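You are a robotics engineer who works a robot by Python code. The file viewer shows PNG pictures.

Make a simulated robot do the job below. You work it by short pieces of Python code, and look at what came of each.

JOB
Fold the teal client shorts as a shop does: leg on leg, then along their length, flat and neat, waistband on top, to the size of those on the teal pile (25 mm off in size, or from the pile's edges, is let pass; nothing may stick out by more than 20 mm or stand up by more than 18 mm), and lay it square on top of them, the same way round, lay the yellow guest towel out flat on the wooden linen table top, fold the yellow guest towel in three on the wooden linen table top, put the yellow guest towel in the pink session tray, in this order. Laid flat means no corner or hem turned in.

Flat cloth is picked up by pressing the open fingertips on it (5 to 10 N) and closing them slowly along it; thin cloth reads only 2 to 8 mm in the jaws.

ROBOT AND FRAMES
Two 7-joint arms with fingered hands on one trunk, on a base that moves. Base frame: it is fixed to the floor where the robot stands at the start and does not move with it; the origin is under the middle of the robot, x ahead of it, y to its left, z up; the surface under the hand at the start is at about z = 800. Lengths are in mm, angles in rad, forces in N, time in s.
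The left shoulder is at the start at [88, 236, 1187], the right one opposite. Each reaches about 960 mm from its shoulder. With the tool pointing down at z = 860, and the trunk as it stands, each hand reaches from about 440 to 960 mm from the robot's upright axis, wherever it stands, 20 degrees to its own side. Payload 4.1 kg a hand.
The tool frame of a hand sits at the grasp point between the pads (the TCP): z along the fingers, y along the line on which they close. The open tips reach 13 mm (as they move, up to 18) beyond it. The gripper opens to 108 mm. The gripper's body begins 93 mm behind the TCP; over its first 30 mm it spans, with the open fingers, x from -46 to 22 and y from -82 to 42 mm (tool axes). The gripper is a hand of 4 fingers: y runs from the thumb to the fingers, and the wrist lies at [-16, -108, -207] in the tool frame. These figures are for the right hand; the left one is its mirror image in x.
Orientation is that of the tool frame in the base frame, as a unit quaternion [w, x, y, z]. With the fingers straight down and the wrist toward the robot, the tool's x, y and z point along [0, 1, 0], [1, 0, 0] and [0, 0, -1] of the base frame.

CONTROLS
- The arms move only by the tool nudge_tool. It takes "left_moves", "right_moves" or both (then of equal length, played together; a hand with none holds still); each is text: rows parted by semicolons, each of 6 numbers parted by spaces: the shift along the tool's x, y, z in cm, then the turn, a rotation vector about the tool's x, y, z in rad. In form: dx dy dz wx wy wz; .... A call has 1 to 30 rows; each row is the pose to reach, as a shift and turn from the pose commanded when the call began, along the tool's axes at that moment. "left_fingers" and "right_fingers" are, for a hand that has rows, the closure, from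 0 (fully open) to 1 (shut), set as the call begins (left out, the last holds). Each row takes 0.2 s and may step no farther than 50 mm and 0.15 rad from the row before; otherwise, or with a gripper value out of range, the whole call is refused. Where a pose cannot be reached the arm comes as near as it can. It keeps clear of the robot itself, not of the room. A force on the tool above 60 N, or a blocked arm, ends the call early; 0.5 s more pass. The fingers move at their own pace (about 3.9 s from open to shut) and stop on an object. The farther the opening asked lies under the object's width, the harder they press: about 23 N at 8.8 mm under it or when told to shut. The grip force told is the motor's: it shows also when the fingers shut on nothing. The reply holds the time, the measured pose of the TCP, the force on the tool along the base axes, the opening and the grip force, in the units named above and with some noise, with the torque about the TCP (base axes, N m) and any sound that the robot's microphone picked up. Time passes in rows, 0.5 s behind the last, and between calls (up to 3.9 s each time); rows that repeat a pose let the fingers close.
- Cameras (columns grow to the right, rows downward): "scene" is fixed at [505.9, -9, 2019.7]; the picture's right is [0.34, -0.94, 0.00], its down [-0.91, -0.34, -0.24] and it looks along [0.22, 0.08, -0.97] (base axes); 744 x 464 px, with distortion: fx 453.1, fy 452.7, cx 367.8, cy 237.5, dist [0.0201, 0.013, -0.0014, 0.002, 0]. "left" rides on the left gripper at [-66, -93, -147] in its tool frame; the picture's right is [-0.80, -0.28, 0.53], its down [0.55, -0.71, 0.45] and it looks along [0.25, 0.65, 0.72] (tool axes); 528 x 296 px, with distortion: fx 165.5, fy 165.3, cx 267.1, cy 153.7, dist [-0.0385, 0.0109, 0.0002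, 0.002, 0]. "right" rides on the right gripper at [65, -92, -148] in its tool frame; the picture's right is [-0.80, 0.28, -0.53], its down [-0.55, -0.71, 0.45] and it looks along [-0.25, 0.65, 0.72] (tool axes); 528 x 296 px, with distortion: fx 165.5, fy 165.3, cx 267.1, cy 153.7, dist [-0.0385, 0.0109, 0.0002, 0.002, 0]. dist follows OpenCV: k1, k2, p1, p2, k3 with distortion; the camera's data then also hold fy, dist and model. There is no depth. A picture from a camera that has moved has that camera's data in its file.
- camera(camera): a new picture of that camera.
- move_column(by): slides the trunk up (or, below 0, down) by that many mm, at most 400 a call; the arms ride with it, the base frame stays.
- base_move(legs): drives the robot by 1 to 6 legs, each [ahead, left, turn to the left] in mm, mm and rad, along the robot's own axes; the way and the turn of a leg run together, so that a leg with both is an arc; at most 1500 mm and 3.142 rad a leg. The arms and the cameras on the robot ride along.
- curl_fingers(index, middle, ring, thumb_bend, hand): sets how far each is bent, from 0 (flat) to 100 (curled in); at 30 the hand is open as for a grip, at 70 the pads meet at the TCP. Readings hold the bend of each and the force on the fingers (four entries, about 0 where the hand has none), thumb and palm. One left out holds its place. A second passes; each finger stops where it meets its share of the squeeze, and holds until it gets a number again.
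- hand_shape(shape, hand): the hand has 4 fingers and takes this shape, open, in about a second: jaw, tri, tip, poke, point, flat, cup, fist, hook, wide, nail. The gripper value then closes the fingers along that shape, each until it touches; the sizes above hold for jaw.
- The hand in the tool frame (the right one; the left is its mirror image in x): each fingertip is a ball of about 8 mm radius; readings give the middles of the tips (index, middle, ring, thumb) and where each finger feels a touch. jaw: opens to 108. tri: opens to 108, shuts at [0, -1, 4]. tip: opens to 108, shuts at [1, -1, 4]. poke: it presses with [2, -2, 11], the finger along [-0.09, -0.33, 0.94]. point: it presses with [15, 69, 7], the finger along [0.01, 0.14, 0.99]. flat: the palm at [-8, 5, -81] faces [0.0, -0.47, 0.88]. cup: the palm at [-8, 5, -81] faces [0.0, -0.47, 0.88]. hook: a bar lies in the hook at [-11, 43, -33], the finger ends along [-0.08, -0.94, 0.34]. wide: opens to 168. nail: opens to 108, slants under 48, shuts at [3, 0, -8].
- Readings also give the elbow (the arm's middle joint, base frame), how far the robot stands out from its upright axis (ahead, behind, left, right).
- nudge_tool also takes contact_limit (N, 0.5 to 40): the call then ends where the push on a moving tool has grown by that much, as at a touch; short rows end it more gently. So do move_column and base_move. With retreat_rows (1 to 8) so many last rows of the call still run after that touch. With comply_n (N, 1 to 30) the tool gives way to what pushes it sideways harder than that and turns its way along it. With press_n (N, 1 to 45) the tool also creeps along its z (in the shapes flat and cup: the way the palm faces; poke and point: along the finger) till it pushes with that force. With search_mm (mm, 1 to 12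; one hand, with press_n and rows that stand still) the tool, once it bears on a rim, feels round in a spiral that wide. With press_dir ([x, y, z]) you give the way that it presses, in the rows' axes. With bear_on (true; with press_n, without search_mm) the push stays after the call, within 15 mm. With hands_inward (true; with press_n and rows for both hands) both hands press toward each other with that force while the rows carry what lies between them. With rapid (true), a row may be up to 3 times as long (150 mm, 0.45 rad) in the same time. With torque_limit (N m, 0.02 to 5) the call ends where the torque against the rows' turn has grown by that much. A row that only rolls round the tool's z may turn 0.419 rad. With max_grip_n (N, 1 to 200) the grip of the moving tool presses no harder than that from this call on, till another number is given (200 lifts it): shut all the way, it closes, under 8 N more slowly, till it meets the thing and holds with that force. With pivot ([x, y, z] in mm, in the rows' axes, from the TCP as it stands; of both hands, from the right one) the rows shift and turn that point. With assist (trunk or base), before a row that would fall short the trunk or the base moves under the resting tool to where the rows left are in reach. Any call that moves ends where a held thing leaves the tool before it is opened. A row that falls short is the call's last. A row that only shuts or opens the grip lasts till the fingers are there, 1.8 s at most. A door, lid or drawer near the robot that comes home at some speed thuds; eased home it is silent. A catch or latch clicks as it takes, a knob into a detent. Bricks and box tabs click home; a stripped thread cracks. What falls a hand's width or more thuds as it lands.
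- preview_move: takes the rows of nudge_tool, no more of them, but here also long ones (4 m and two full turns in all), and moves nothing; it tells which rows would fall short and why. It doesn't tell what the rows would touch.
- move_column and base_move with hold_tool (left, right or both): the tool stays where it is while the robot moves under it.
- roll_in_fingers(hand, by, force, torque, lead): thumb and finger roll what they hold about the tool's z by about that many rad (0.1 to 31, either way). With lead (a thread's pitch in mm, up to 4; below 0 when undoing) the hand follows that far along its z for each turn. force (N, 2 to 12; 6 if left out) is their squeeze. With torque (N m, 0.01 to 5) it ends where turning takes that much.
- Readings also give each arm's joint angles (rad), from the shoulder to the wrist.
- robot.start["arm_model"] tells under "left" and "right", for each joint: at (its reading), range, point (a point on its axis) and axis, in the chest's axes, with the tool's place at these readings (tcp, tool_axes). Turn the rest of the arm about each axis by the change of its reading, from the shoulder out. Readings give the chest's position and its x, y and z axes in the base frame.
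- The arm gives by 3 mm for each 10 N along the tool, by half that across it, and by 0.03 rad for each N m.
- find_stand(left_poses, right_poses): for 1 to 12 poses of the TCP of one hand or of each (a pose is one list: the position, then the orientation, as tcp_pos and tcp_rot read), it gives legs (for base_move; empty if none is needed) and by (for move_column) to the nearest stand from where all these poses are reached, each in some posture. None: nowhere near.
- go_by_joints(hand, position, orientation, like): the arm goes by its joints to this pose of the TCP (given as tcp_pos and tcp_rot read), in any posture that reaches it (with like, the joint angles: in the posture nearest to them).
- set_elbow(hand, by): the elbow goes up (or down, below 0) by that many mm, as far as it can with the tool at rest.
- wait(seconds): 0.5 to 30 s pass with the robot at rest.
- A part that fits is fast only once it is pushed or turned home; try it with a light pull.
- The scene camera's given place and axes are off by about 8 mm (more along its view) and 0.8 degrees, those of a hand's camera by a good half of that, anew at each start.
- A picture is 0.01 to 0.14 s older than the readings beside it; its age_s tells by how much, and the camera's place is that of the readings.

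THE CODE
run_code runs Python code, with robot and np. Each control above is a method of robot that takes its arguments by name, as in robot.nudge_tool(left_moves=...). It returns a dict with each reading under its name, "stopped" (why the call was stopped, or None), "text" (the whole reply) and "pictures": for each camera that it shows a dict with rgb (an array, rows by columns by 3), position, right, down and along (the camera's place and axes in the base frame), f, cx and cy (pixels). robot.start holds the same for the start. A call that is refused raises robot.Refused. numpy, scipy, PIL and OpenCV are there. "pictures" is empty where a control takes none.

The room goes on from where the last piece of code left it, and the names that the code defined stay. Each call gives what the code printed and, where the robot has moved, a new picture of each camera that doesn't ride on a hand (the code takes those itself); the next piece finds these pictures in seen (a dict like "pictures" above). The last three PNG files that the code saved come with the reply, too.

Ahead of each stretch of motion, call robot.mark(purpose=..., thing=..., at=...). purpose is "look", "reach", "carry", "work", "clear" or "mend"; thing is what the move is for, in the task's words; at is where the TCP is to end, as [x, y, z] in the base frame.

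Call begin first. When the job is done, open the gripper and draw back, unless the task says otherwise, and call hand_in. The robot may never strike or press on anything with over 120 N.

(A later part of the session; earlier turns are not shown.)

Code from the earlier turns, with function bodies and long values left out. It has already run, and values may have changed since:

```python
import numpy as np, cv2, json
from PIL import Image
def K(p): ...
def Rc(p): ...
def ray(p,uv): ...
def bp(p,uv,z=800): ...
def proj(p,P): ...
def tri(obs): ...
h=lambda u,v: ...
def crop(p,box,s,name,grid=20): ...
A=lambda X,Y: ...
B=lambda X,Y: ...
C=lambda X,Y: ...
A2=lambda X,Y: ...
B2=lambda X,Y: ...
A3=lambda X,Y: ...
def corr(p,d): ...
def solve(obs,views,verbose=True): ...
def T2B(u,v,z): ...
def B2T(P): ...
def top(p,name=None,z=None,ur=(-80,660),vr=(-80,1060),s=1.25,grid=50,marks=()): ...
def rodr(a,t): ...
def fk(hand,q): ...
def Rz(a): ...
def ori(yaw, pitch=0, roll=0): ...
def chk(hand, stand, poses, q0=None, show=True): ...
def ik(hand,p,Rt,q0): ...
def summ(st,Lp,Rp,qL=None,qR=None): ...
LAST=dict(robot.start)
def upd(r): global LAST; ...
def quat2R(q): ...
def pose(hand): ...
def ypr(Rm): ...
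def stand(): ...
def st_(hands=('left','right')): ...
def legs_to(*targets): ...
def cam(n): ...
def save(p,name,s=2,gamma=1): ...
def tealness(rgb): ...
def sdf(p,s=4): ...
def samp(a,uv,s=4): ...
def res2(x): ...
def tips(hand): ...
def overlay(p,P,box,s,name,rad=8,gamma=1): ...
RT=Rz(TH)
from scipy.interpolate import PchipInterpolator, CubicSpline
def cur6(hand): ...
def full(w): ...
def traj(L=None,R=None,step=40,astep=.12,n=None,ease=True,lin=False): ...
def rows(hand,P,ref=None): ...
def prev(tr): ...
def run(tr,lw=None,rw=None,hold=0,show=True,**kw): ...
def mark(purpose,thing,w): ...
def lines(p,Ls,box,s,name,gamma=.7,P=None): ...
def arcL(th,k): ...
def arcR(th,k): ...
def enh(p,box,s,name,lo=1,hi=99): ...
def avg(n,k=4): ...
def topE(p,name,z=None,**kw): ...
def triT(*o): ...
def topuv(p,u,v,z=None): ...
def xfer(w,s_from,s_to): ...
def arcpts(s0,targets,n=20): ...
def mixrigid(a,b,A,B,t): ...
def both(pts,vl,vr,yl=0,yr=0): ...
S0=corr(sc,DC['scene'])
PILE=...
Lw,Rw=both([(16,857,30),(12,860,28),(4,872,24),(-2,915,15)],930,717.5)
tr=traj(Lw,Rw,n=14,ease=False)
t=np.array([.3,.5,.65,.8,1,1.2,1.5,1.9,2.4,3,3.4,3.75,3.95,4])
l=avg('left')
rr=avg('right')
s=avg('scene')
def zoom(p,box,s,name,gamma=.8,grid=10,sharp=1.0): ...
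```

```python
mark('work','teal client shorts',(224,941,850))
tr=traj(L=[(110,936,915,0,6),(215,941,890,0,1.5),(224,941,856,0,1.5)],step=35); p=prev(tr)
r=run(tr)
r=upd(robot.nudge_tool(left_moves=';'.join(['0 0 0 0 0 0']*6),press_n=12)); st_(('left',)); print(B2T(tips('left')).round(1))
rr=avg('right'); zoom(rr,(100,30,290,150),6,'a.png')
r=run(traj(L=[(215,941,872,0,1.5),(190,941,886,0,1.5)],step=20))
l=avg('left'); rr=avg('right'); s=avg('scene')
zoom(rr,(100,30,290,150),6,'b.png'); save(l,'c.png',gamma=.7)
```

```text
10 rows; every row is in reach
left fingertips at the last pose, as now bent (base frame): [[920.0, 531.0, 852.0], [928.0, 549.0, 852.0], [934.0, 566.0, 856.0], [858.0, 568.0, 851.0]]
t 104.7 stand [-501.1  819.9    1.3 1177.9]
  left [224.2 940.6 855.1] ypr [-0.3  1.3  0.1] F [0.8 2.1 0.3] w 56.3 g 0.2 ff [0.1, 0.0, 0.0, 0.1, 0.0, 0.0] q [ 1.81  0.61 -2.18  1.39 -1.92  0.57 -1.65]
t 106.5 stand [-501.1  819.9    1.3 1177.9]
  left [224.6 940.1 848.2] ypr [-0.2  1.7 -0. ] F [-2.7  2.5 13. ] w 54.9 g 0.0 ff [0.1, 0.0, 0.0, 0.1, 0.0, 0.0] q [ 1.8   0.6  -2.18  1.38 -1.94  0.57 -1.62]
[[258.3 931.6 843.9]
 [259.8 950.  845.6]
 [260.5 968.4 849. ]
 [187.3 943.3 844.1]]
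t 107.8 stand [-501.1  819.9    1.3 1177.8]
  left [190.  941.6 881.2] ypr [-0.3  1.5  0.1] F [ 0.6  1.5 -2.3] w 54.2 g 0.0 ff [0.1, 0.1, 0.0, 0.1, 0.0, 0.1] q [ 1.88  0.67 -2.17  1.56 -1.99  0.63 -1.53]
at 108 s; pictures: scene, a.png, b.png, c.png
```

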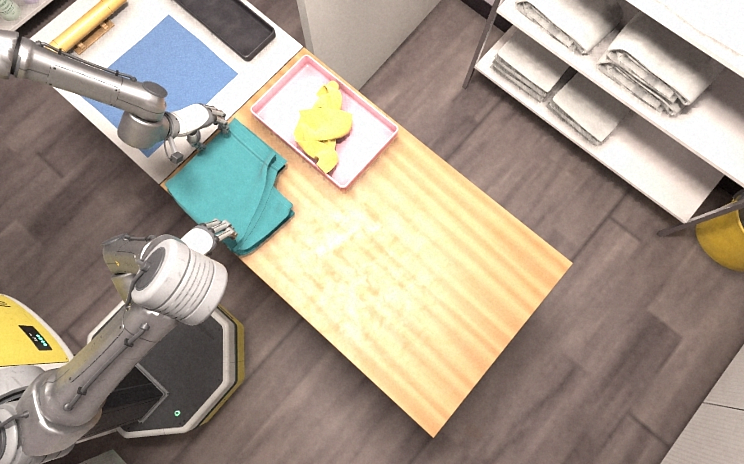

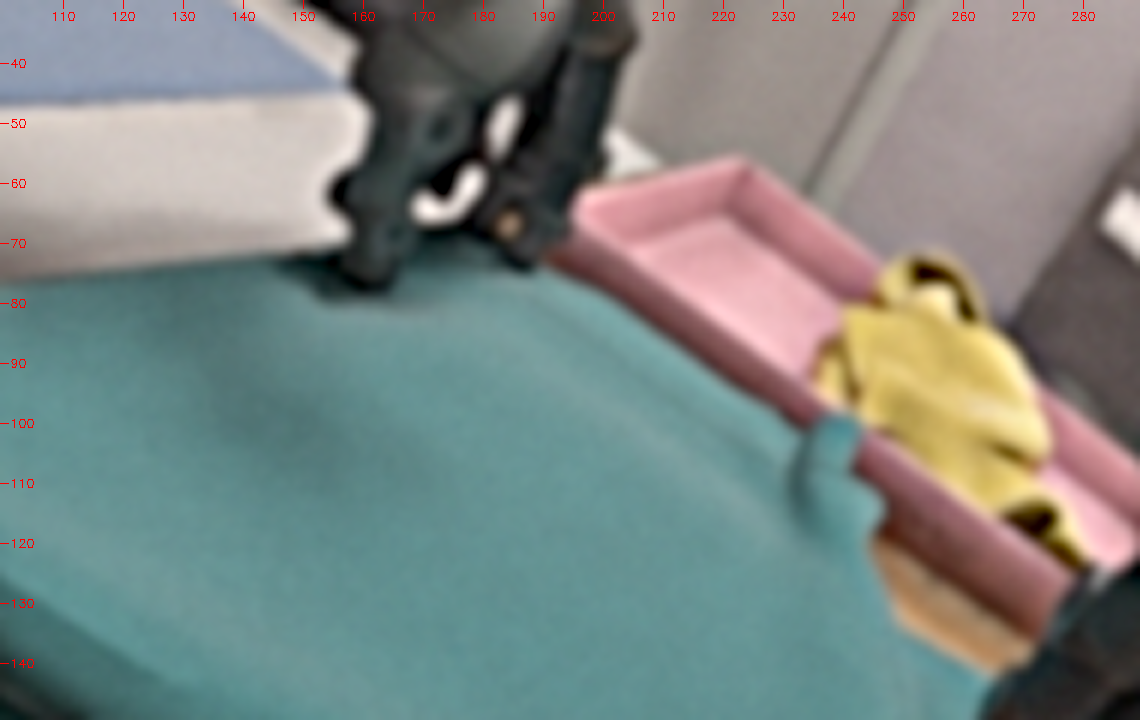

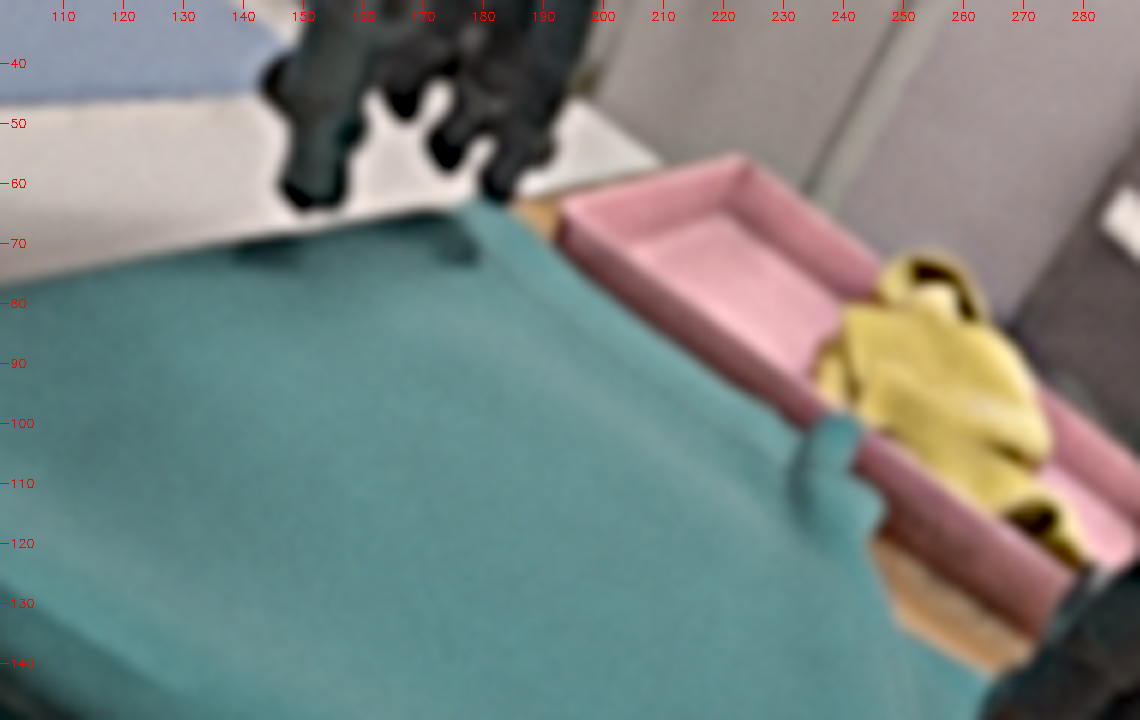

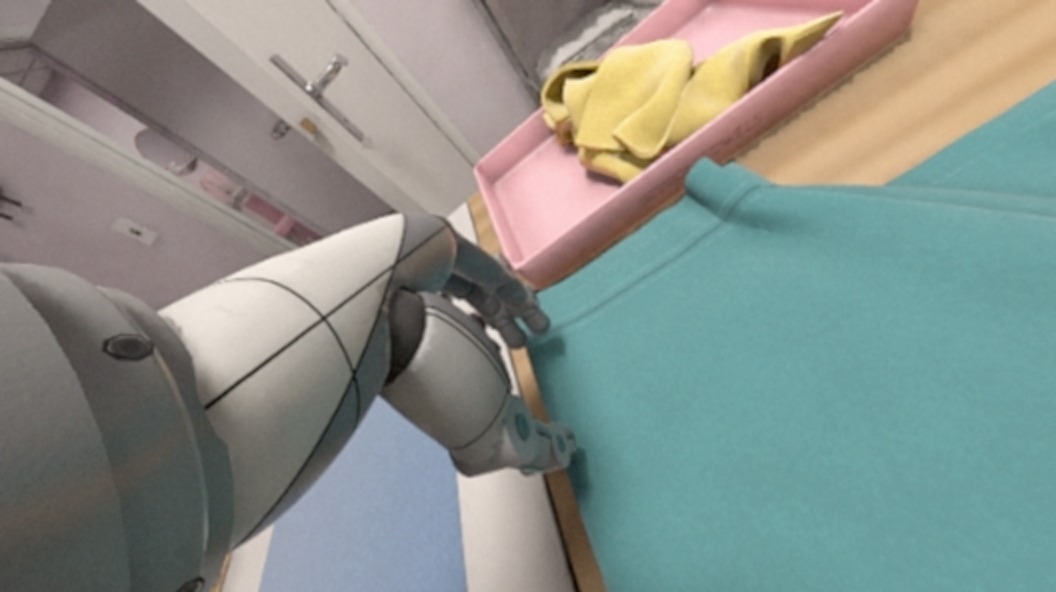

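```python
def bpv(p,uv,axis,val):
    d=ray(p,uv); o=B2T(p['position']); d=d@RT
    t=(val-o[axis])/d[:,axis]; return o+d*t[:,None]
def sil_top(p,xs,y0,y1,thr=.12):
    T=tealness(cv2.GaussianBlur(p['rgb'],(0,0),.6)); out=[]
    for x in xs:
        c=T[y0:y1,x]; i=np.argmax(c>thr)
        if c[i]>thr and i>0: out.append((x,y0+i-1+(thr-c[i-1])/(c[i]-c[i-1])))
    return np.array(out)
uv=sil_top(rr,[39,42,46,52,60,70,80,90,100,110,120,130,140,160,168,178,181],60,100)
print(np.c_[uv,bpv(rr,uv,1,950)].round(1))
print('waist left',triT((s,(233.8,117.5)),(rr,(180.5,62.5))))
zoom(rr,(20,45,290,240),5,'b.png'); zoom(l,(320,60,420,130),10,'a.png')
```

```text
[[ 39.   85.9  10.6 950.  863.3]
 [ 42.   84.5  12.9 950.  864.3]
 [ 46.   84.   15.9 950.  864.2]
 [ 52.   83.5  20.6 950.  863.6]
 [ 60.   83.5  27.3 950.  862. ]
 [ 70.   82.6  36.6 950.  860.9]
 [ 80.   81.   46.9 950.  860.6]
 [ 90.   79.2  58.4 950.  860.4]
 [100.   77.6  71.2 950.  859.9]
 [110.   75.5  85.4 950.  859.9]
 [120.   73.5 101.3 950.  859.9]
 [130.   71.8 119.4 950.  859.4]
 [140.   70.6 140.2 950.  857.7]
 [160.   67.2 191.  950.  855.9]
 [168.   66.1 216.5 950.  854.3]
 [178.   63.4 251.7 950.  855.4]
 [181.   61.6 261.9 950.  858.4]]
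waist left (array([275.9, 958.3, 850.4]), [[0.5, 0.4], [-0.6, -0.8]])
at 108 s; pictures: b.png, a.png
```

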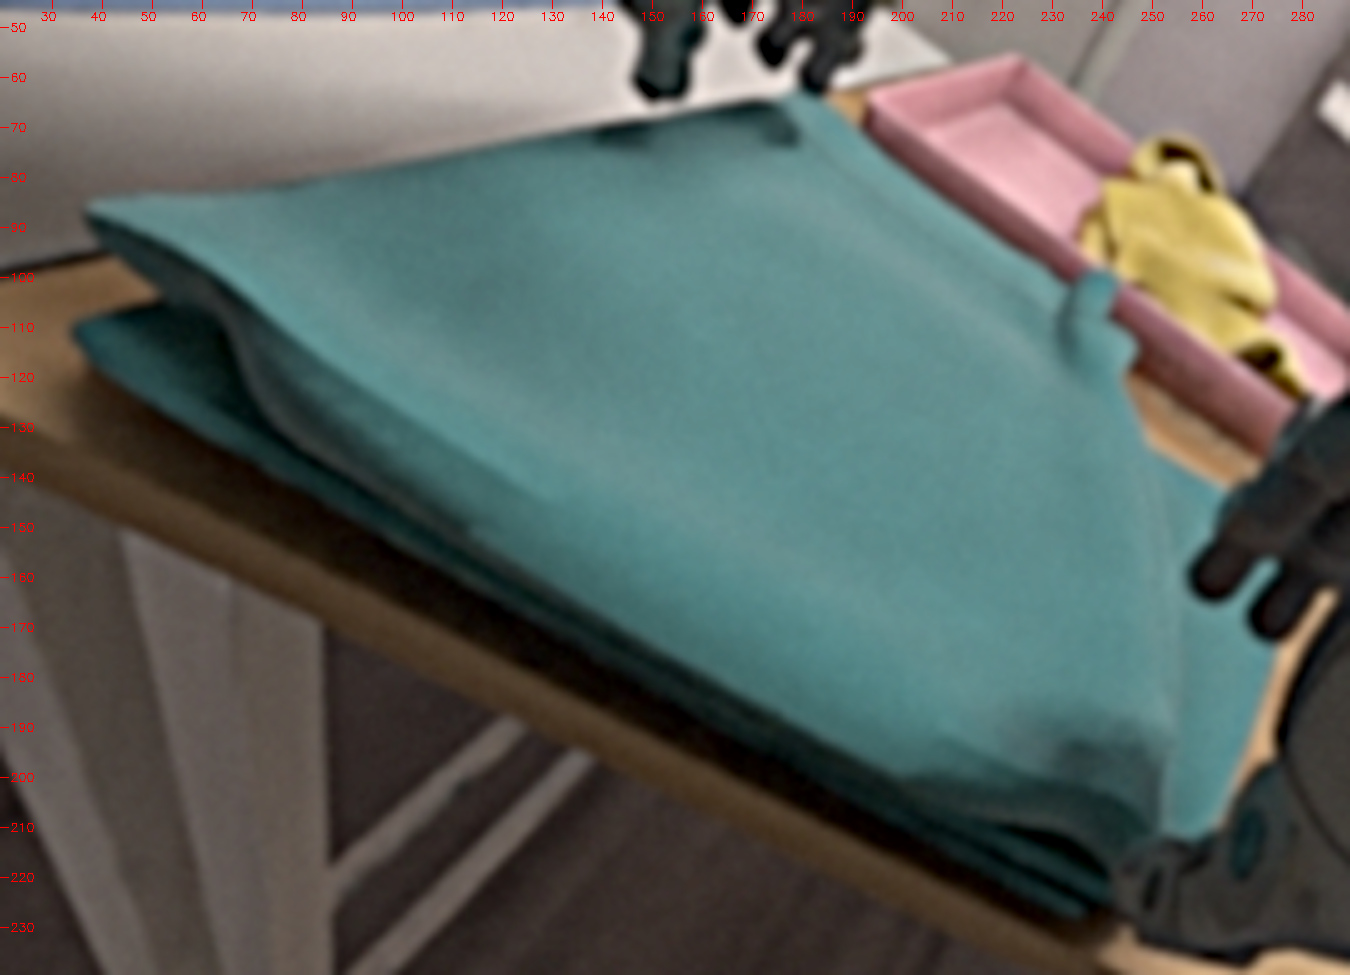

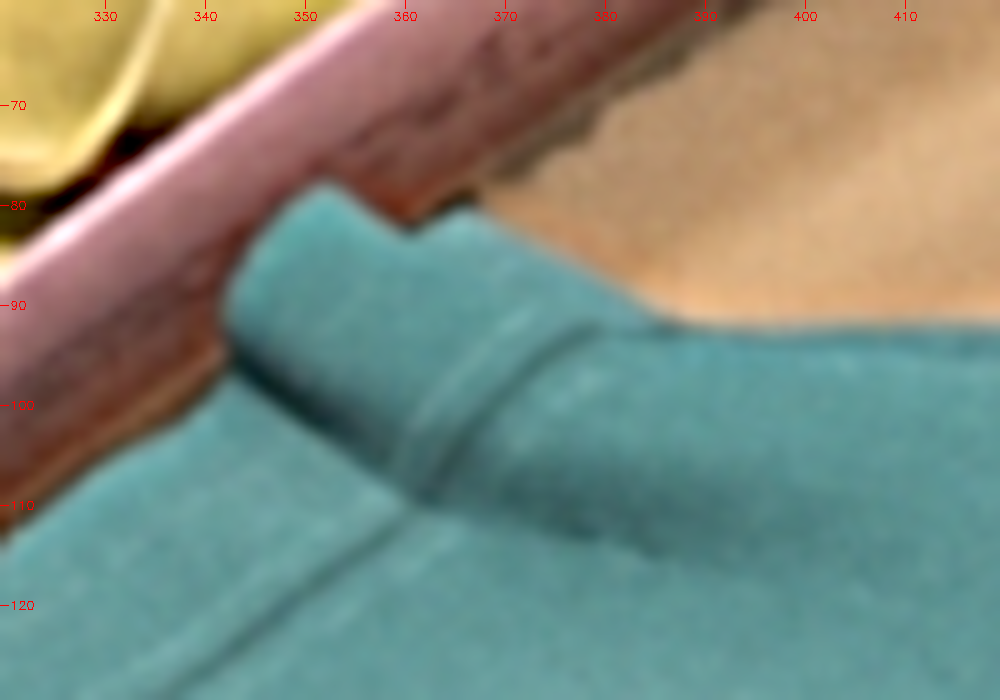

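```python
for uv in [(125,143),(90,120),(160,165),(240,202),(225,200)]: print(uv,[bpv(rr,[uv],0,u)[0].round(0).tolist() for u in (0,10,20)])
print('corner tip',triT((s,(275,153.5)),(l,(352.5,78))),'seam tip',triT((s,(266.5,165)),(l,(378,92))))
Lw=[(188,944,880,-5,1.5),(187,944,872,-5,1.5),(186,944,868,-5,1.5)]
Rw=[(110,750,925,10,6),(205,785,905,20,1.5),(224,790,888,22,1.5)]
tr=traj(Lw,Rw,step=35); p=prev(tr)
R_=ori(22,1.5); print((np.array([224,790,888])+np.array(LAST['right_fingertips'])@R_.T).round(1))
```

```text
(125, 143) [[-0.0, 859.0, 865.0], [10.0, 866.0, 851.0], [20.0, 873.0, 838.0]]
(90, 120) [[-0.0, 894.0, 869.0], [10.0, 904.0, 856.0], [20.0, 913.0, 843.0]]
(160, 165) [[0.0, 820.0, 861.0], [10.0, 823.0, 847.0], [20.0, 827.0, 834.0]]
(240, 202) [[0.0, 722.0, 872.0], [10.0, 717.0, 860.0], [20.0, 713.0, 847.0]]
(225, 200) [[0.0, 737.0, 862.0], [10.0, 734.0, 849.0], [20.0, 731.0, 835.0]]
corner tip (array([271.3, 791.6, 868.4]), [[-0.0, 0.1], [-0.1, -0.0]]) seam tip (array([232.8, 787.3, 863.9]), [[-0.0, 0.2], [-0.4, -0.1]])
9 rows; every row is in reach
left fingertips at the last pose, as now bent (base frame): [[884.0, 545.0, 864.0], [892.0, 562.0, 864.0], [900.0, 578.0, 869.0], [826.0, 586.0, 864.0]]
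right fingertips at the last pose, as now bent (base frame): [[874.0, 420.0, 884.0], [874.0, 402.0, 884.0], [875.0, 385.0, 888.0], [803.0, 407.0, 883.0]]
[[254.7 811.5 885.3]
 [260.5 793.8 884.8]
 [267.4 778.3 888.5]
 [190.7 773.4 883.9]]
at 108 s; pictures: scene
```

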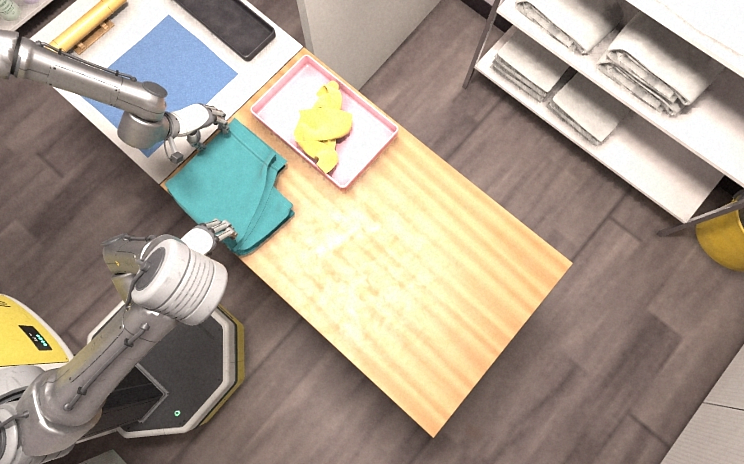

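```python
Lw=[(120,944,884,-5,1.5),(56,944,882,-5,1.5),(51,944,876,-5,1.5),(51,944,868,-5,1.5),(51,944,860,-5,1.5),(51,944,855,-5,1.5)]
Rw=[(110,770,915,10,6),(205,833,884,18,1.5),(222,840,858,18,1.5),(223,820,853,18,1.5),(223,798,852,18,1.5),(223,778,852,18,1.5)]
t1=traj(Lw[:3],Rw[:3],step=35)
t2={k:np.array([np.interp(np.linspace(0,3,9)[1:],np.arange(4),np.array([full(x) for x in w[2:]])[:,j]) for j in range(6)]).T for k,w in (('left',Lw),('right',Rw))}
tr={k:np.r_[t1[k],t2[k]] for k in t1}; p=prev(tr)
if 'every row is in reach' in p['text']:
    mark('work','teal client shorts',Rw[-1]); r=run(tr)
    z6=';'.join(['0 0 0 0 0 0']*6)
    r=upd(robot.nudge_tool(left_moves=z6,right_moves=z6,press_n=12)); st_(); print(B2T(tips('left')).round(1),B2T(tips('right')).round(1))
    l=avg('left'); rr=avg('right'); s=avg('scene')
    save(l,'a.png',gamma=.7); save(rr,'b.png',gamma=.7)
```

```text
18 rows; every row is in reach
left fingertips at the last pose, as now bent (base frame): [[757.0, 592.0, 852.0], [765.0, 609.0, 852.0], [774.0, 625.0, 857.0], [699.0, 633.0, 852.0]]
right fingertips at the last pose, as now bent (base frame): [[870.0, 406.0, 848.0], [868.0, 388.0, 848.0], [868.0, 371.0, 852.0], [797.0, 399.0, 847.0]]
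t 111.9 stand [-501.1  819.9    1.3 1178.2]
  left [ 50.5 943.9 856.7] ypr [-4.6  1.2 -0.3] F [2.3 1.7 2.2] w 54.2 g 0.0 ff [0.1, 0.0, 0.0, 0.0, 0.1, 0.1] q [ 1.84  0.77 -2.09  2.06 -2.39  0.91 -1.14]
  right [223.  778.8 851.7] ypr [17.8  1.4  0.1] F [-1.   1.9  3.3] w 55.3 g 0.0 ff [0.0, 0.0, 0.0, 0.0, 0.0, 0.0] q [ 1.78  0.58 -2.14  1.34 -1.82  0.43 -1.95]
t 113.6 stand [-501.1  819.9    1.3 1178.3]
  left [ 51.  943.8 850.5] ypr [-4.7  1.5 -0.3] F [0.7 3.3 9.6] w 55.3 g 0.1 ff [0.0, 0.1, 0.1, 0.0, 0.0, 0.0] q [ 1.82  0.76 -2.09  2.05 -2.41  0.91 -1.13]
  right [222.9 779.2 850.7] ypr [17.8  1.1  0.1] F [ 1.9  2.2 11.1] w 54.9 g 0.0 ff [0.0, 0.1, 0.0, 0.0, 0.0, 0.1] q [ 1.78  0.58 -2.14  1.33 -1.81  0.43 -1.97]
[[ 85.9 931.7 847.4]
 [ 86.  950.9 847.6]
 [ 89.  969.2 851.1]
 [ 15.  949.3 847.1]] [[253.9 797.  847.1]
 [259.6 780.3 847.2]
 [265.3 764.4 850.9]
 [189.9 765.3 847.3]]
at 114 s; pictures: scene, a.png, b.png
```

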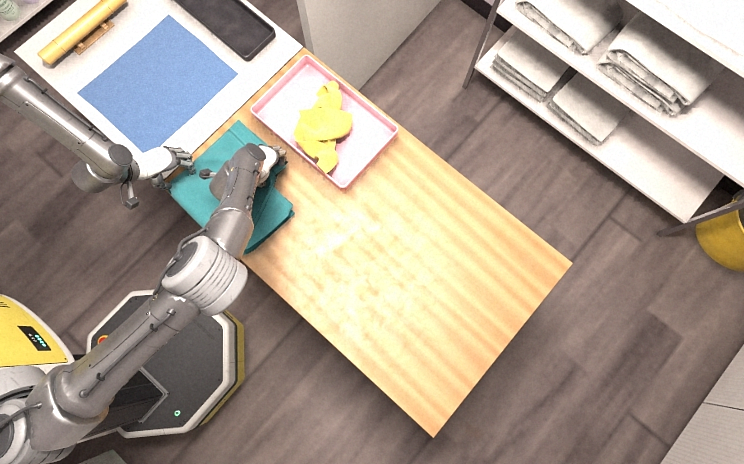

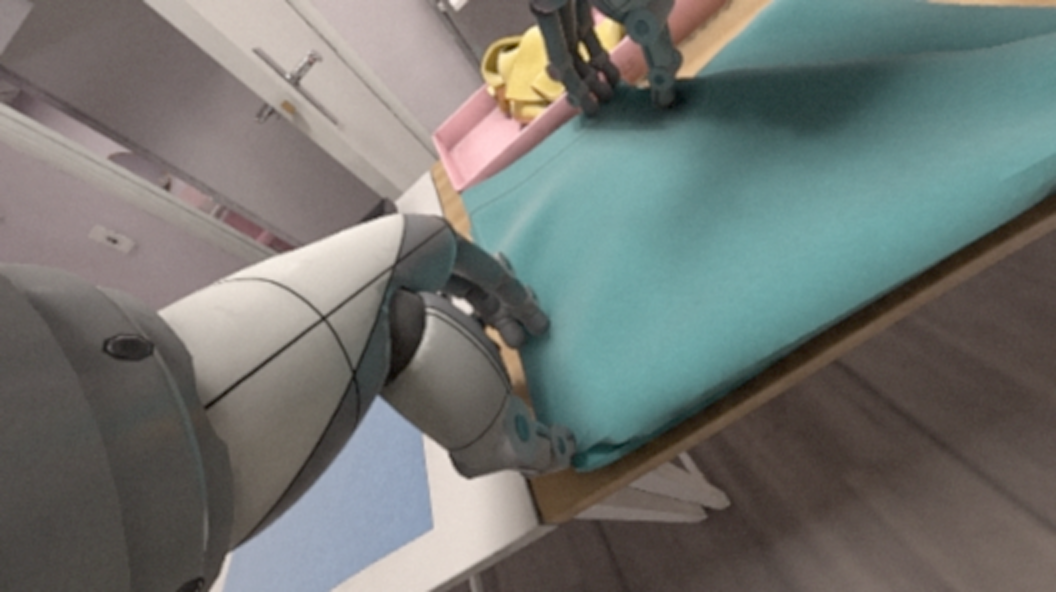

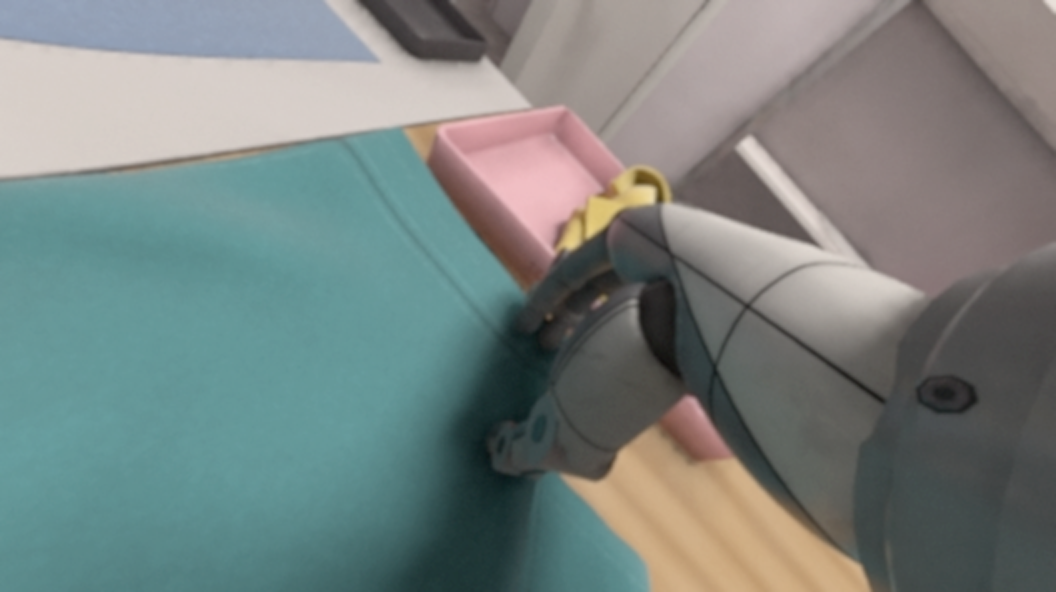

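```python
Lw=[(58,943,878,-5,1.5),(165,942,882,-5,1.5),(186,942,866,-5,1.5)]
Rw=[(220,772,878,16,1.5),(175,700,888,8,1.5),(150,668,878,5,1.5)]
tr=traj(Lw,Rw,step=30); p=prev(tr)
mark('work','teal client shorts',Rw[-1]); r=run(tr)
l=avg('left'); rr=avg('right'); s=avg('scene')
save(l,'a.png',gamma=.7); save(rr,'b.png',gamma=.7); top(s,'c.png',z=840,ur=(-40,360),vr=(620,1020),s=2.5,grid=20,marks=[PILE])
```

```text
8 rows; every row is in reach
left fingertips at the last pose, as now bent (base frame): [[883.0, 543.0, 858.0], [891.0, 560.0, 858.0], [900.0, 576.0, 863.0], [824.0, 584.0, 858.0]]
right fingertips at the last pose, as now bent (base frame): [[762.0, 319.0, 869.0], [758.0, 302.0, 869.0], [754.0, 285.0, 873.0], [692.0, 327.0, 867.0]]
t 115.9 stand [-501.1  819.9    1.3 1178.5]
  left [185.8 940.9 861.6] ypr [-5.1  1.1  0.1] F [-0.4 -0.3  0.2] w 54.9 g 0.2 ff [0.0, 0.0, 0.0, 0.1, 0.0, 0.1] q [ 1.85  0.67 -2.18  1.56 -2.05  0.57 -1.55]
  right [150.7 666.5 871.6] ypr [5.3 1.9 0.1] F [ 1.1 -0.4  0.3] w 54.9 g 0.0 ff [0.0, 0.0, 0.1, 0.1, 0.0, 0.0] q [ 1.83  0.87 -2.12  1.78 -2.23  0.67 -1.46]
at 116 s; pictures: scene, a.png, b.png, c.png
```

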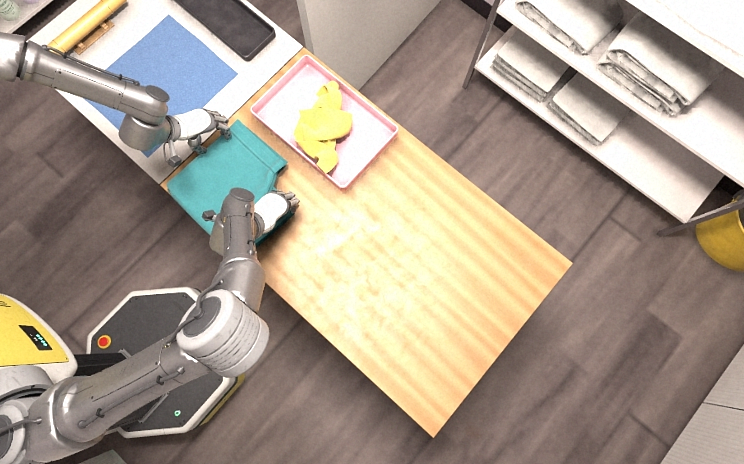

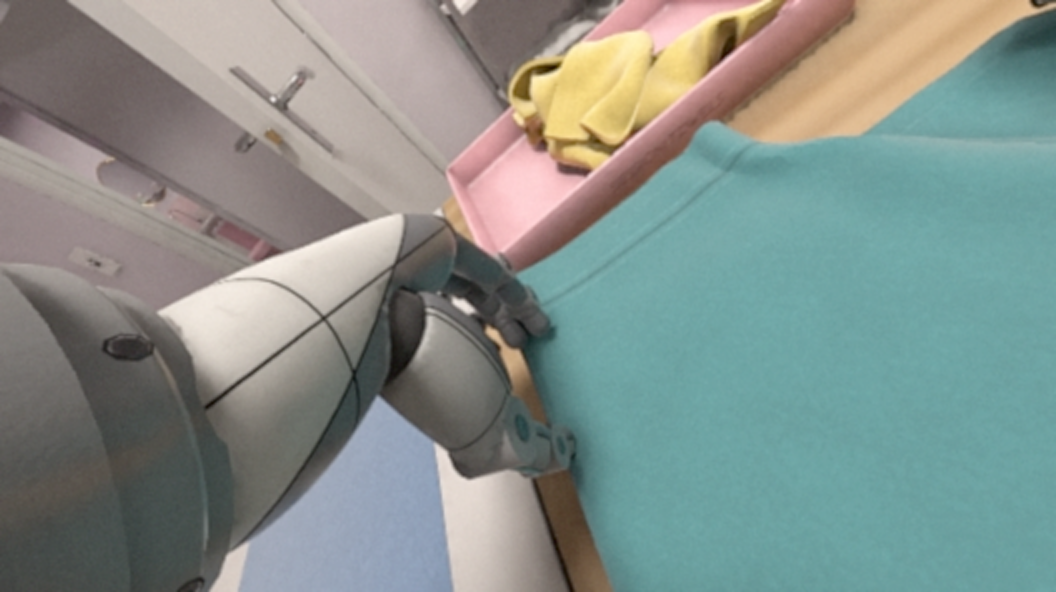

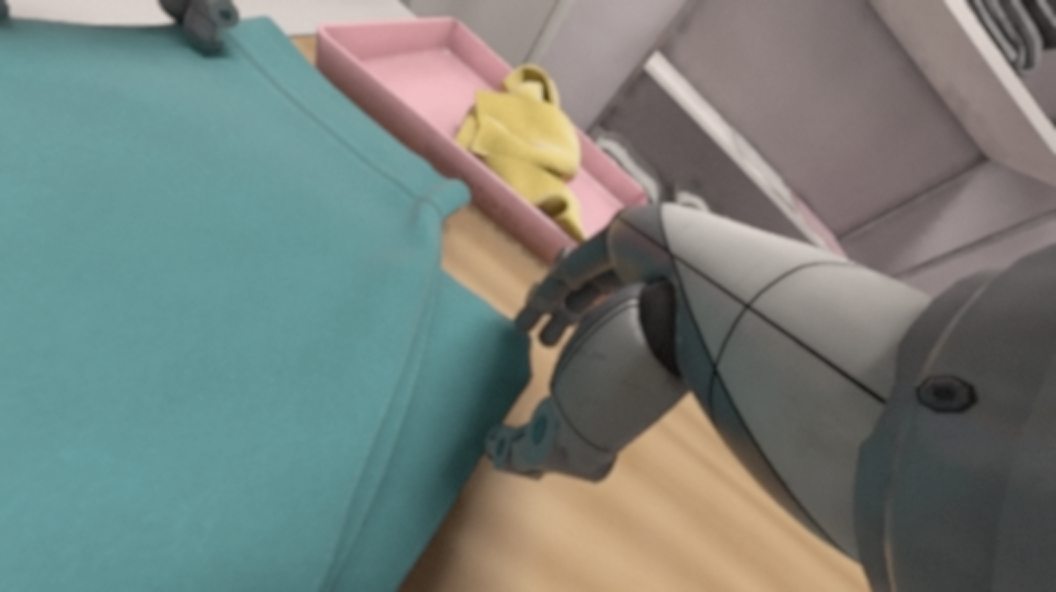

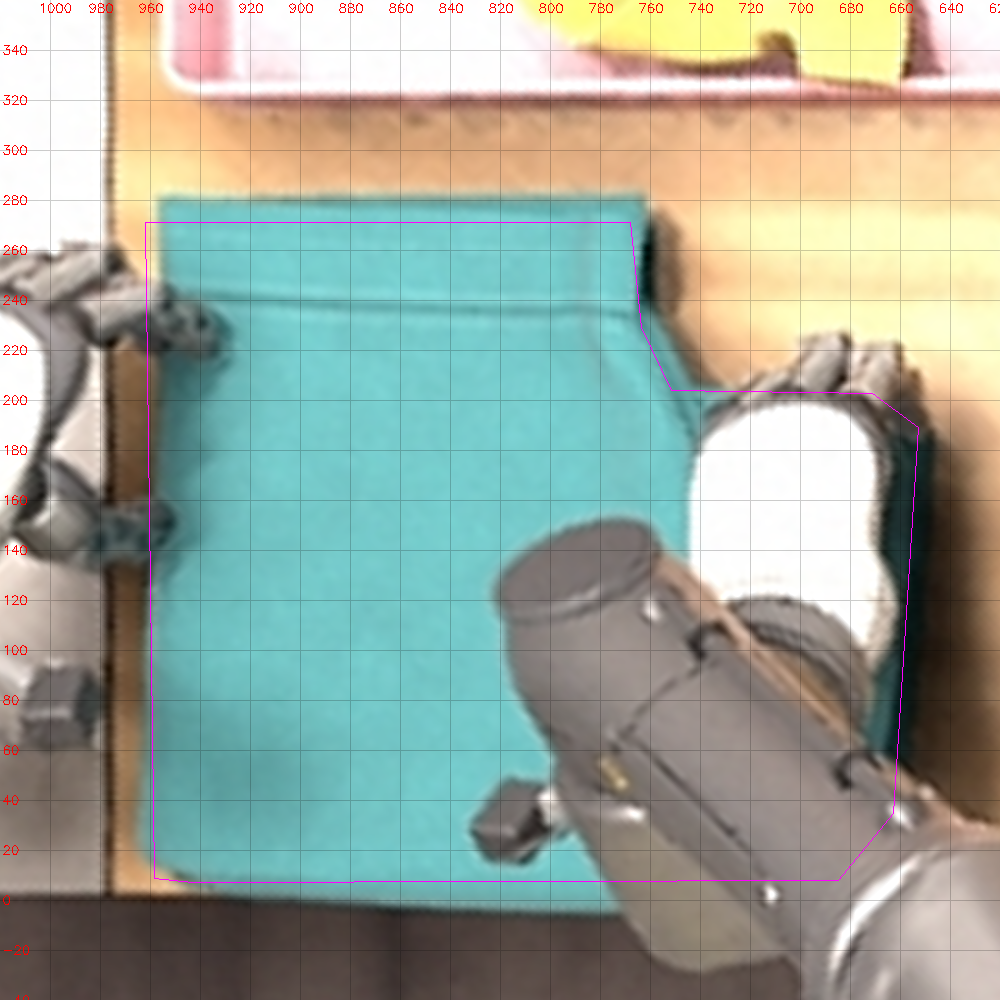

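```python
mark('work','teal client shorts',(186,941,850))
z7=';'.join(['0 0 0 0 0 0']*7)
r=upd(robot.nudge_tool(left_moves='0 0 .4 0 0 0;'+';'.join(['0 0 .8 0 0 0']*6),press_n=12)); st_(('left',))
Lw=[(178,942,880,-5,1.5),(100,944,882,-5,1.5),(82,944,862,-5,1.5)]
Rw=[(175,630,885,10,12),(235,570,872,18,30),(255,555,858,20,40)]
tr=traj(Lw,Rw,step=30); p=prev(tr)
if 'every row is in reach' in p['text']:
    mark('look','teal client shorts',Rw[-1]); r=run(tr)
    mark('work','teal client shorts',(82,944,850))
    r=upd(robot.nudge_tool(left_moves='0 0 .3 0 0 0;'+';'.join(['0 0 .5 0 0 0']*6),press_n=12)); st_(('left',))
    l=avg('left'); rr=avg('right'); s=avg('scene')
    save(rr,'a.png',gamma=.7); zoom(rr,(0,0,260,180),5,'b.png'); zoom(s,(215,105,305,260),8,'c.png',gamma=1.3)
```

```text
t 117.7 stand [-501.1  819.9    1.3 1178.6]
  left [186.1 941.5 849. ] ypr [-5.1  1.1  0.3] F [-1.7  4.1 13. ] w 54.9 g 0.1 ff [0.1, 0.0, 0.1, 0.0, 0.0, 0.1] q [ 1.82  0.65 -2.18  1.54 -2.07  0.57 -1.54]
8 rows; every row is in reach
left fingertips at the last pose, as now bent (base frame): [[787.0, 581.0, 853.0], [795.0, 599.0, 853.0], [803.0, 614.0, 857.0], [728.0, 623.0, 852.0]]
right fingertips at the last pose, as now bent (base frame): [[815.0, 187.0, 877.0], [815.0, 170.0, 877.0], [812.0, 152.0, 880.0], [760.0, 177.0, 832.0]]
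t 120.5 stand [-501.1  819.9    1.3 1177.5]
  left [ 82.1 943.7 855.6] ypr [-5.   1.5 -0.2] F [ 2.1 -0.5  0.6] w 54.9 g 0.1 ff [0.1, 0.0, 0.0, 0.0, 0.0, 0.1] q [ 1.84  0.76 -2.1   1.96 -2.36  0.83 -1.21]
  right [256.3 555.  857. ] ypr [20.  39.8  0. ] F [-0.9  0.3  0.8] w 55.3 g 0.0 ff [0.1, 0.0, 0.1, 0.1, 0.1, 0.1] q [ 0.63  1.04 -0.74  1.58 -2.87  0.25 -2.2 ]
t 122.1 stand [-501.1  819.9    1.3 1177.5]
  left [ 82.4 943.2 850.1] ypr [-4.9  1.6 -0.2] F [ 1.4  1.4 12.3] w 54.6 g 0.0 ff [0.0, 0.1, 0.1, 0.0, 0.1, 0.0] q [ 1.82  0.76 -2.09  1.95 -2.37  0.83 -1.21]
at 122 s; pictures: scene, a.png, b.png, c.png
```

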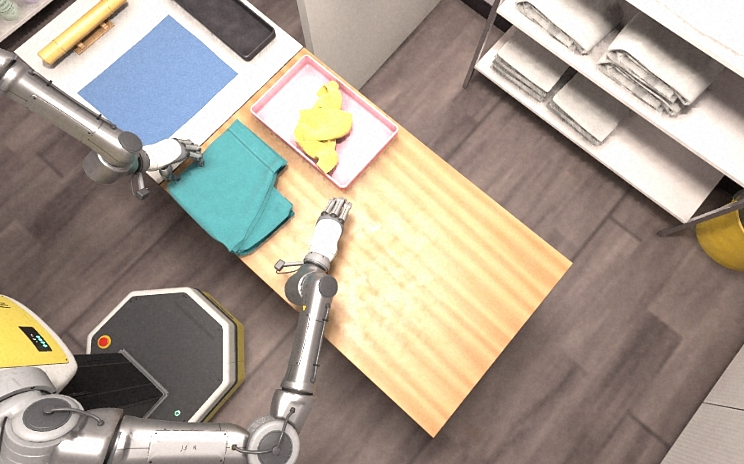

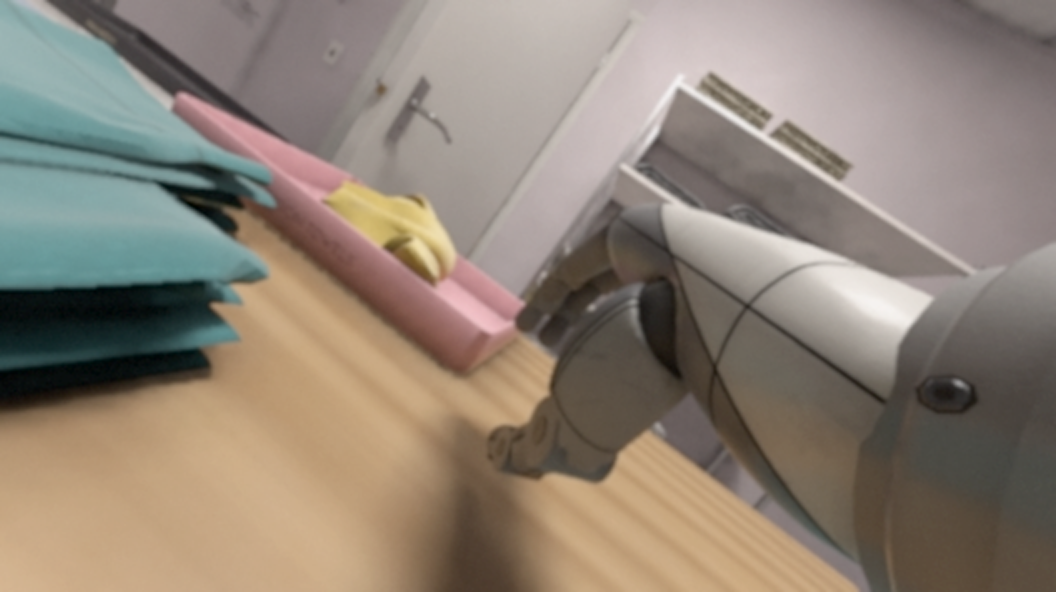

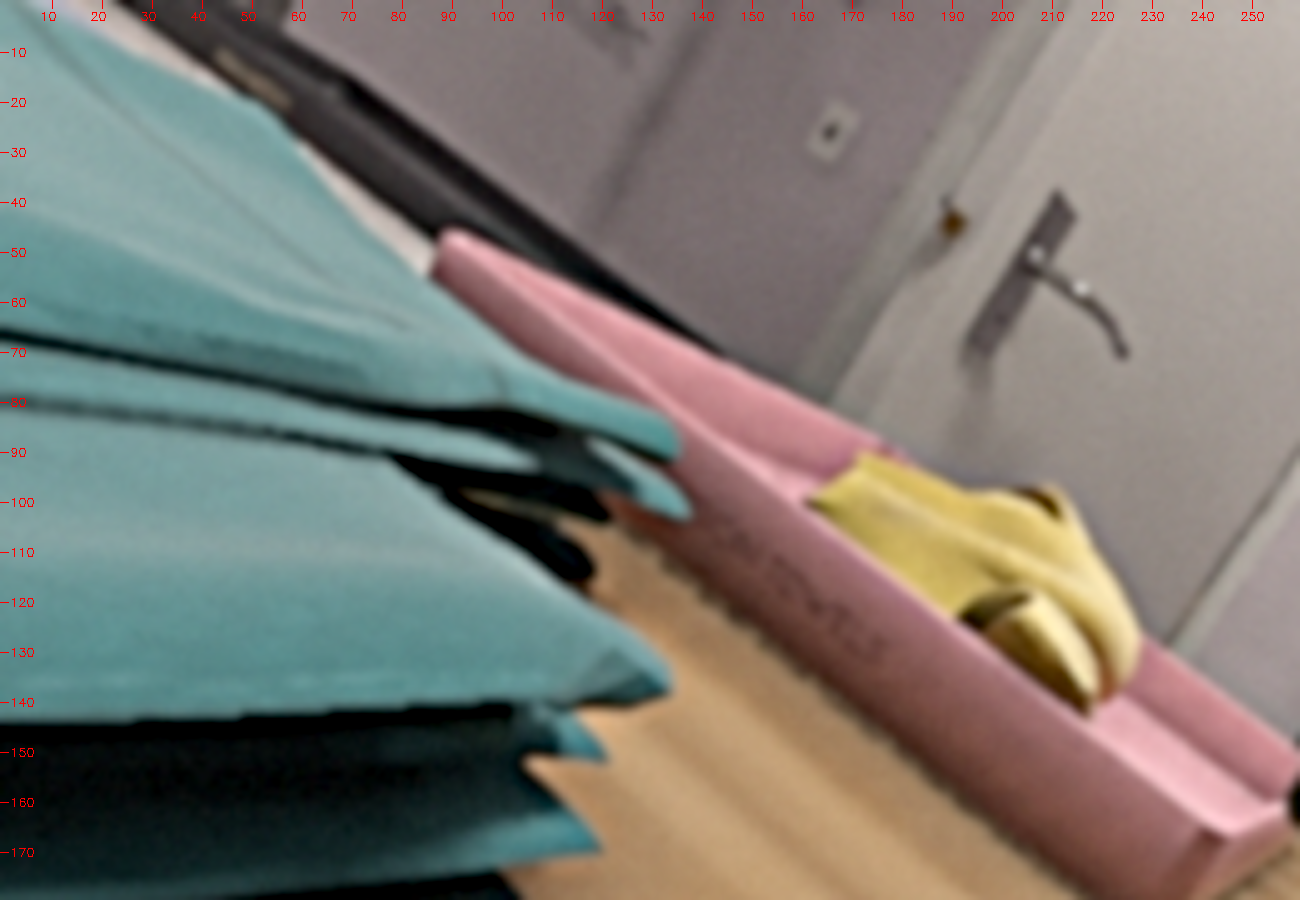

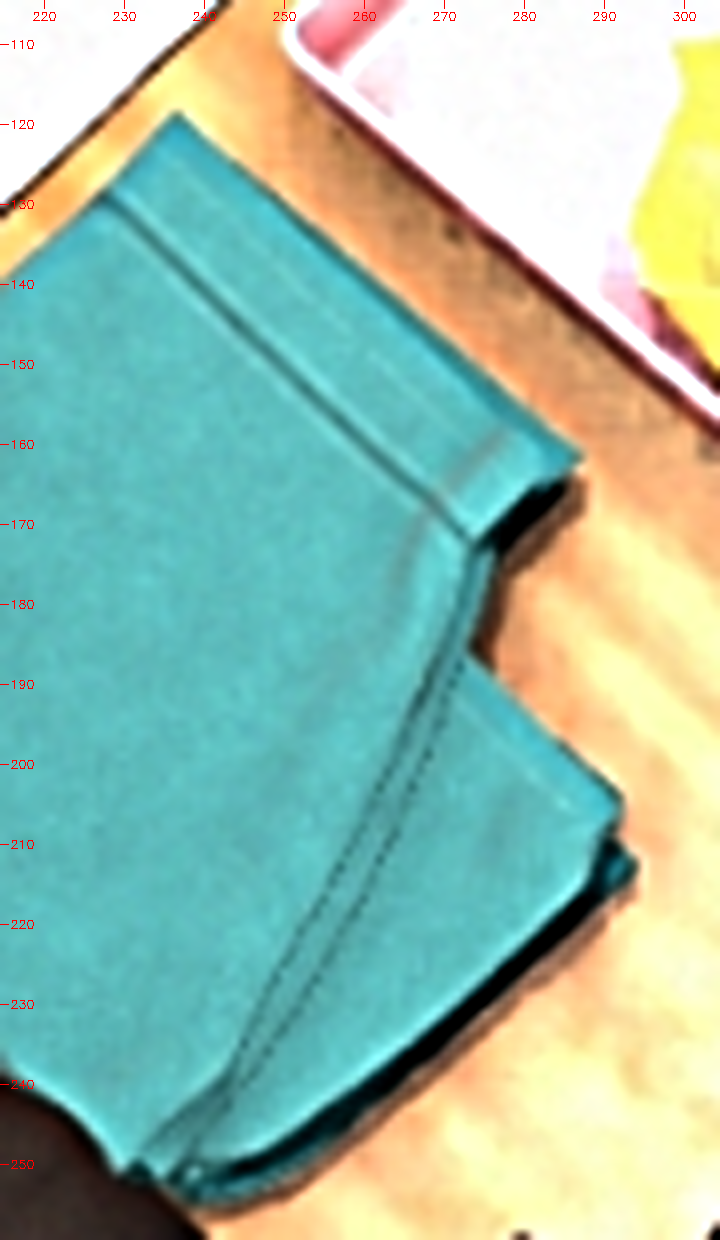

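```python
print('hem tip',triT((s,(292,205)),(rr,(134,137))),triT((s,(288,213.5)),(rr,(110,139))))
print('pile top corner',triT((S0,A3(857,633)),(rr,(121,151))),'lower',triT((S0,A3(866,680)),(rr,(119,170))))
print('waist top corner',triT((s,(282.5,163.5)),(rr,(135,88))),'under',triT((s,(287.3,161.5)),(rr,(137.5,102))),'pile waist',triT((S0,A3(808,395)),(rr,(121,103))))
print('seam end',triT((s,(273.5,172.5)),(rr,(100,79))),'waist left',triT((s,(236.5,118.5)),(rr,(53,22))))
for x,y in [(2,143),(30,142),(60,141),(90,140)]: print('outer edge',bpv(rr,[(x,y)],1,660)[0].round(0))
zoom(rr,(70,100,150,190),12,'a.png',gamma=.5)
```

```text
hem tip (array([200. , 665.6, 842.1]), [[0.1, 0.0], [-0.4, -0.2]]) (array([175. , 656.7, 844.9]), [[-0.1, -0.0], [0.5, 0.3]])
pile top corner (array([202.6, 671.8, 822.4]), [[-0.1, -0.0], [0.2, 0.2]]) lower (array([190.1, 654.2, 817.8]), [[0.2, 0.0], [-0.8, -0.4]])
waist top corner (array([266.8, 762. , 854.9]), [[0.1, -0.0], [-0.3, -0.2]]) under (array([282.8, 764.6, 836. ]), [[-0.1, -0.0], [0.2, 0.2]]) pile waist (array([269.3, 768.8, 826.1]), [[-0.8, 0.0], [1.9, 1.2]])
seam end (array([231.8, 765. , 849.8]), [[-0.3, 0.0], [0.8, 0.5]]) waist left (array([279.1, 950. , 853.8]), [[0.4, -0.1], [-1.5, -0.9]])
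outer edge [136. 660. 839.]
outer edge [143. 660. 840.]
outer edge [153. 660. 840.]
outer edge [166. 660. 842.]
at 122 s; pictures: a.png
```

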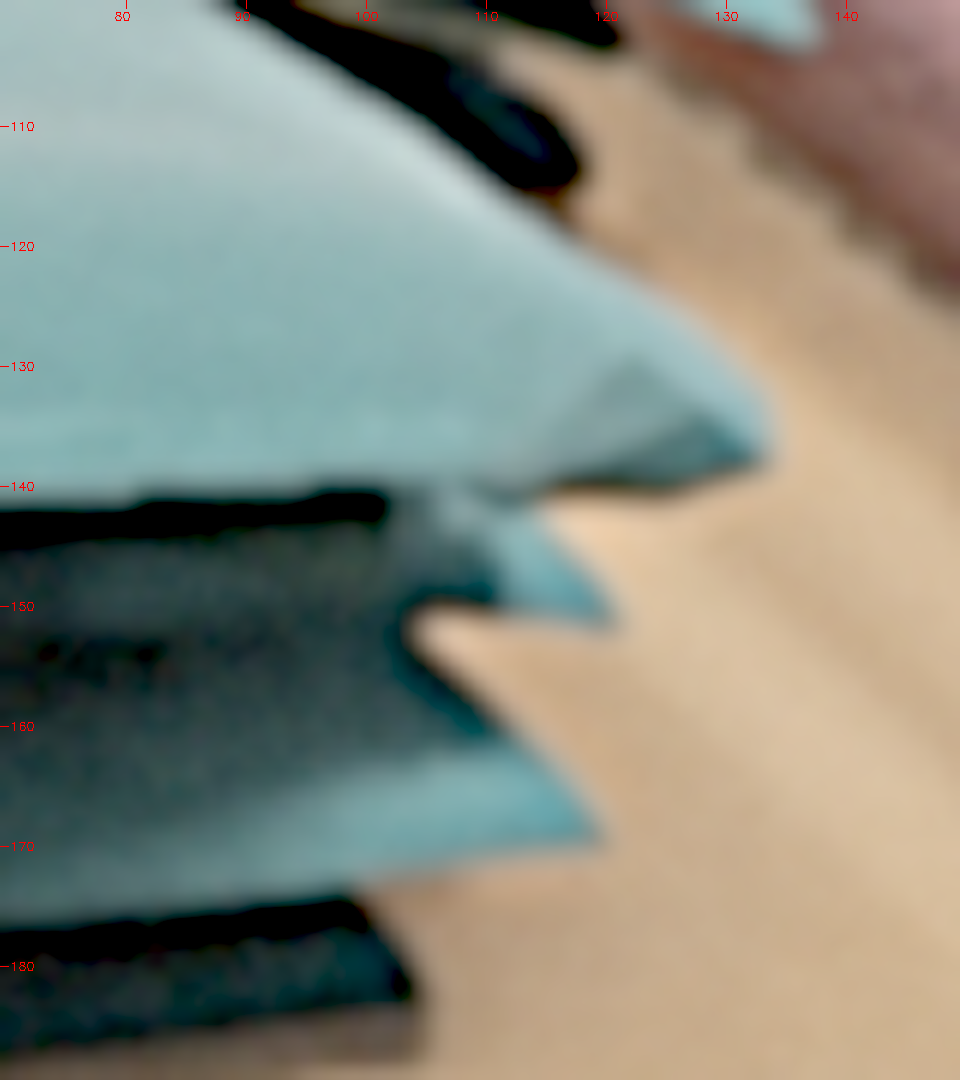

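```python
def campos(hand,w):
    w=full(w); return w[:3]+ori(*w[3:])@(np.array([65,-92,-148.]) if hand=='right' else np.array([-66,-93,-147.]))
for w in [(40,560,852,30,55),(20,540,852,30,55),(60,520,852,35,55)]:
    print(w,campos('right',w).round()); chk('right',stand(),[w],q0=np.array(LAST['right_joint angles']))
Lw=[(85,944,880,-5,1.5),(110,940,925,-5,1.5)]; Rw=[(150,550,860,27,50),(50,540,853,33,55)]
tr=traj(Lw,Rw,step=30); p=prev(tr)
```

```text
(40, 560, 852, 30, 55) [-143.  529.  862.]
right (40, 560, 852, 30, 55) err 0 0.00 q [-0.12  1.03 -0.3   1.93 -2.58 -0.2  -2.78] margin 0.22 elbow [  60. -564. -205.] wrist [ 336. -398. -295.]
(20, 540, 852, 30, 55) [-163.  509.  862.]
right (20, 540, 852, 30, 55) err 0 0.00 q [-0.19  1.08 -0.27  1.94 -2.57 -0.26 -2.78] margin 0.22 elbow [  40. -574. -187.] wrist [ 315. -417. -295.]
(60, 520, 852, 35, 55) [-120.  473.  862.]
right (60, 520, 852, 35, 55) err 0 0.00 q [ 0.06  1.24 -0.54  1.77 -2.47 -0.44 -2.72] margin 0.28 elbow [ 108. -596. -137.] wrist [ 366. -455. -295.]
9 rows; every row is in reach
left fingertips at the last pose, as now bent (base frame): [[812.0, 568.0, 917.0], [819.0, 585.0, 917.0], [828.0, 601.0, 921.0], [754.0, 609.0, 917.0]]
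right fingertips at the last pose, as now bent (base frame): [[609.0, 251.0, 879.0], [613.0, 234.0, 879.0], [613.0, 216.0, 882.0], [571.0, 231.0, 822.0]]
at 122 s; pictures: scene
```

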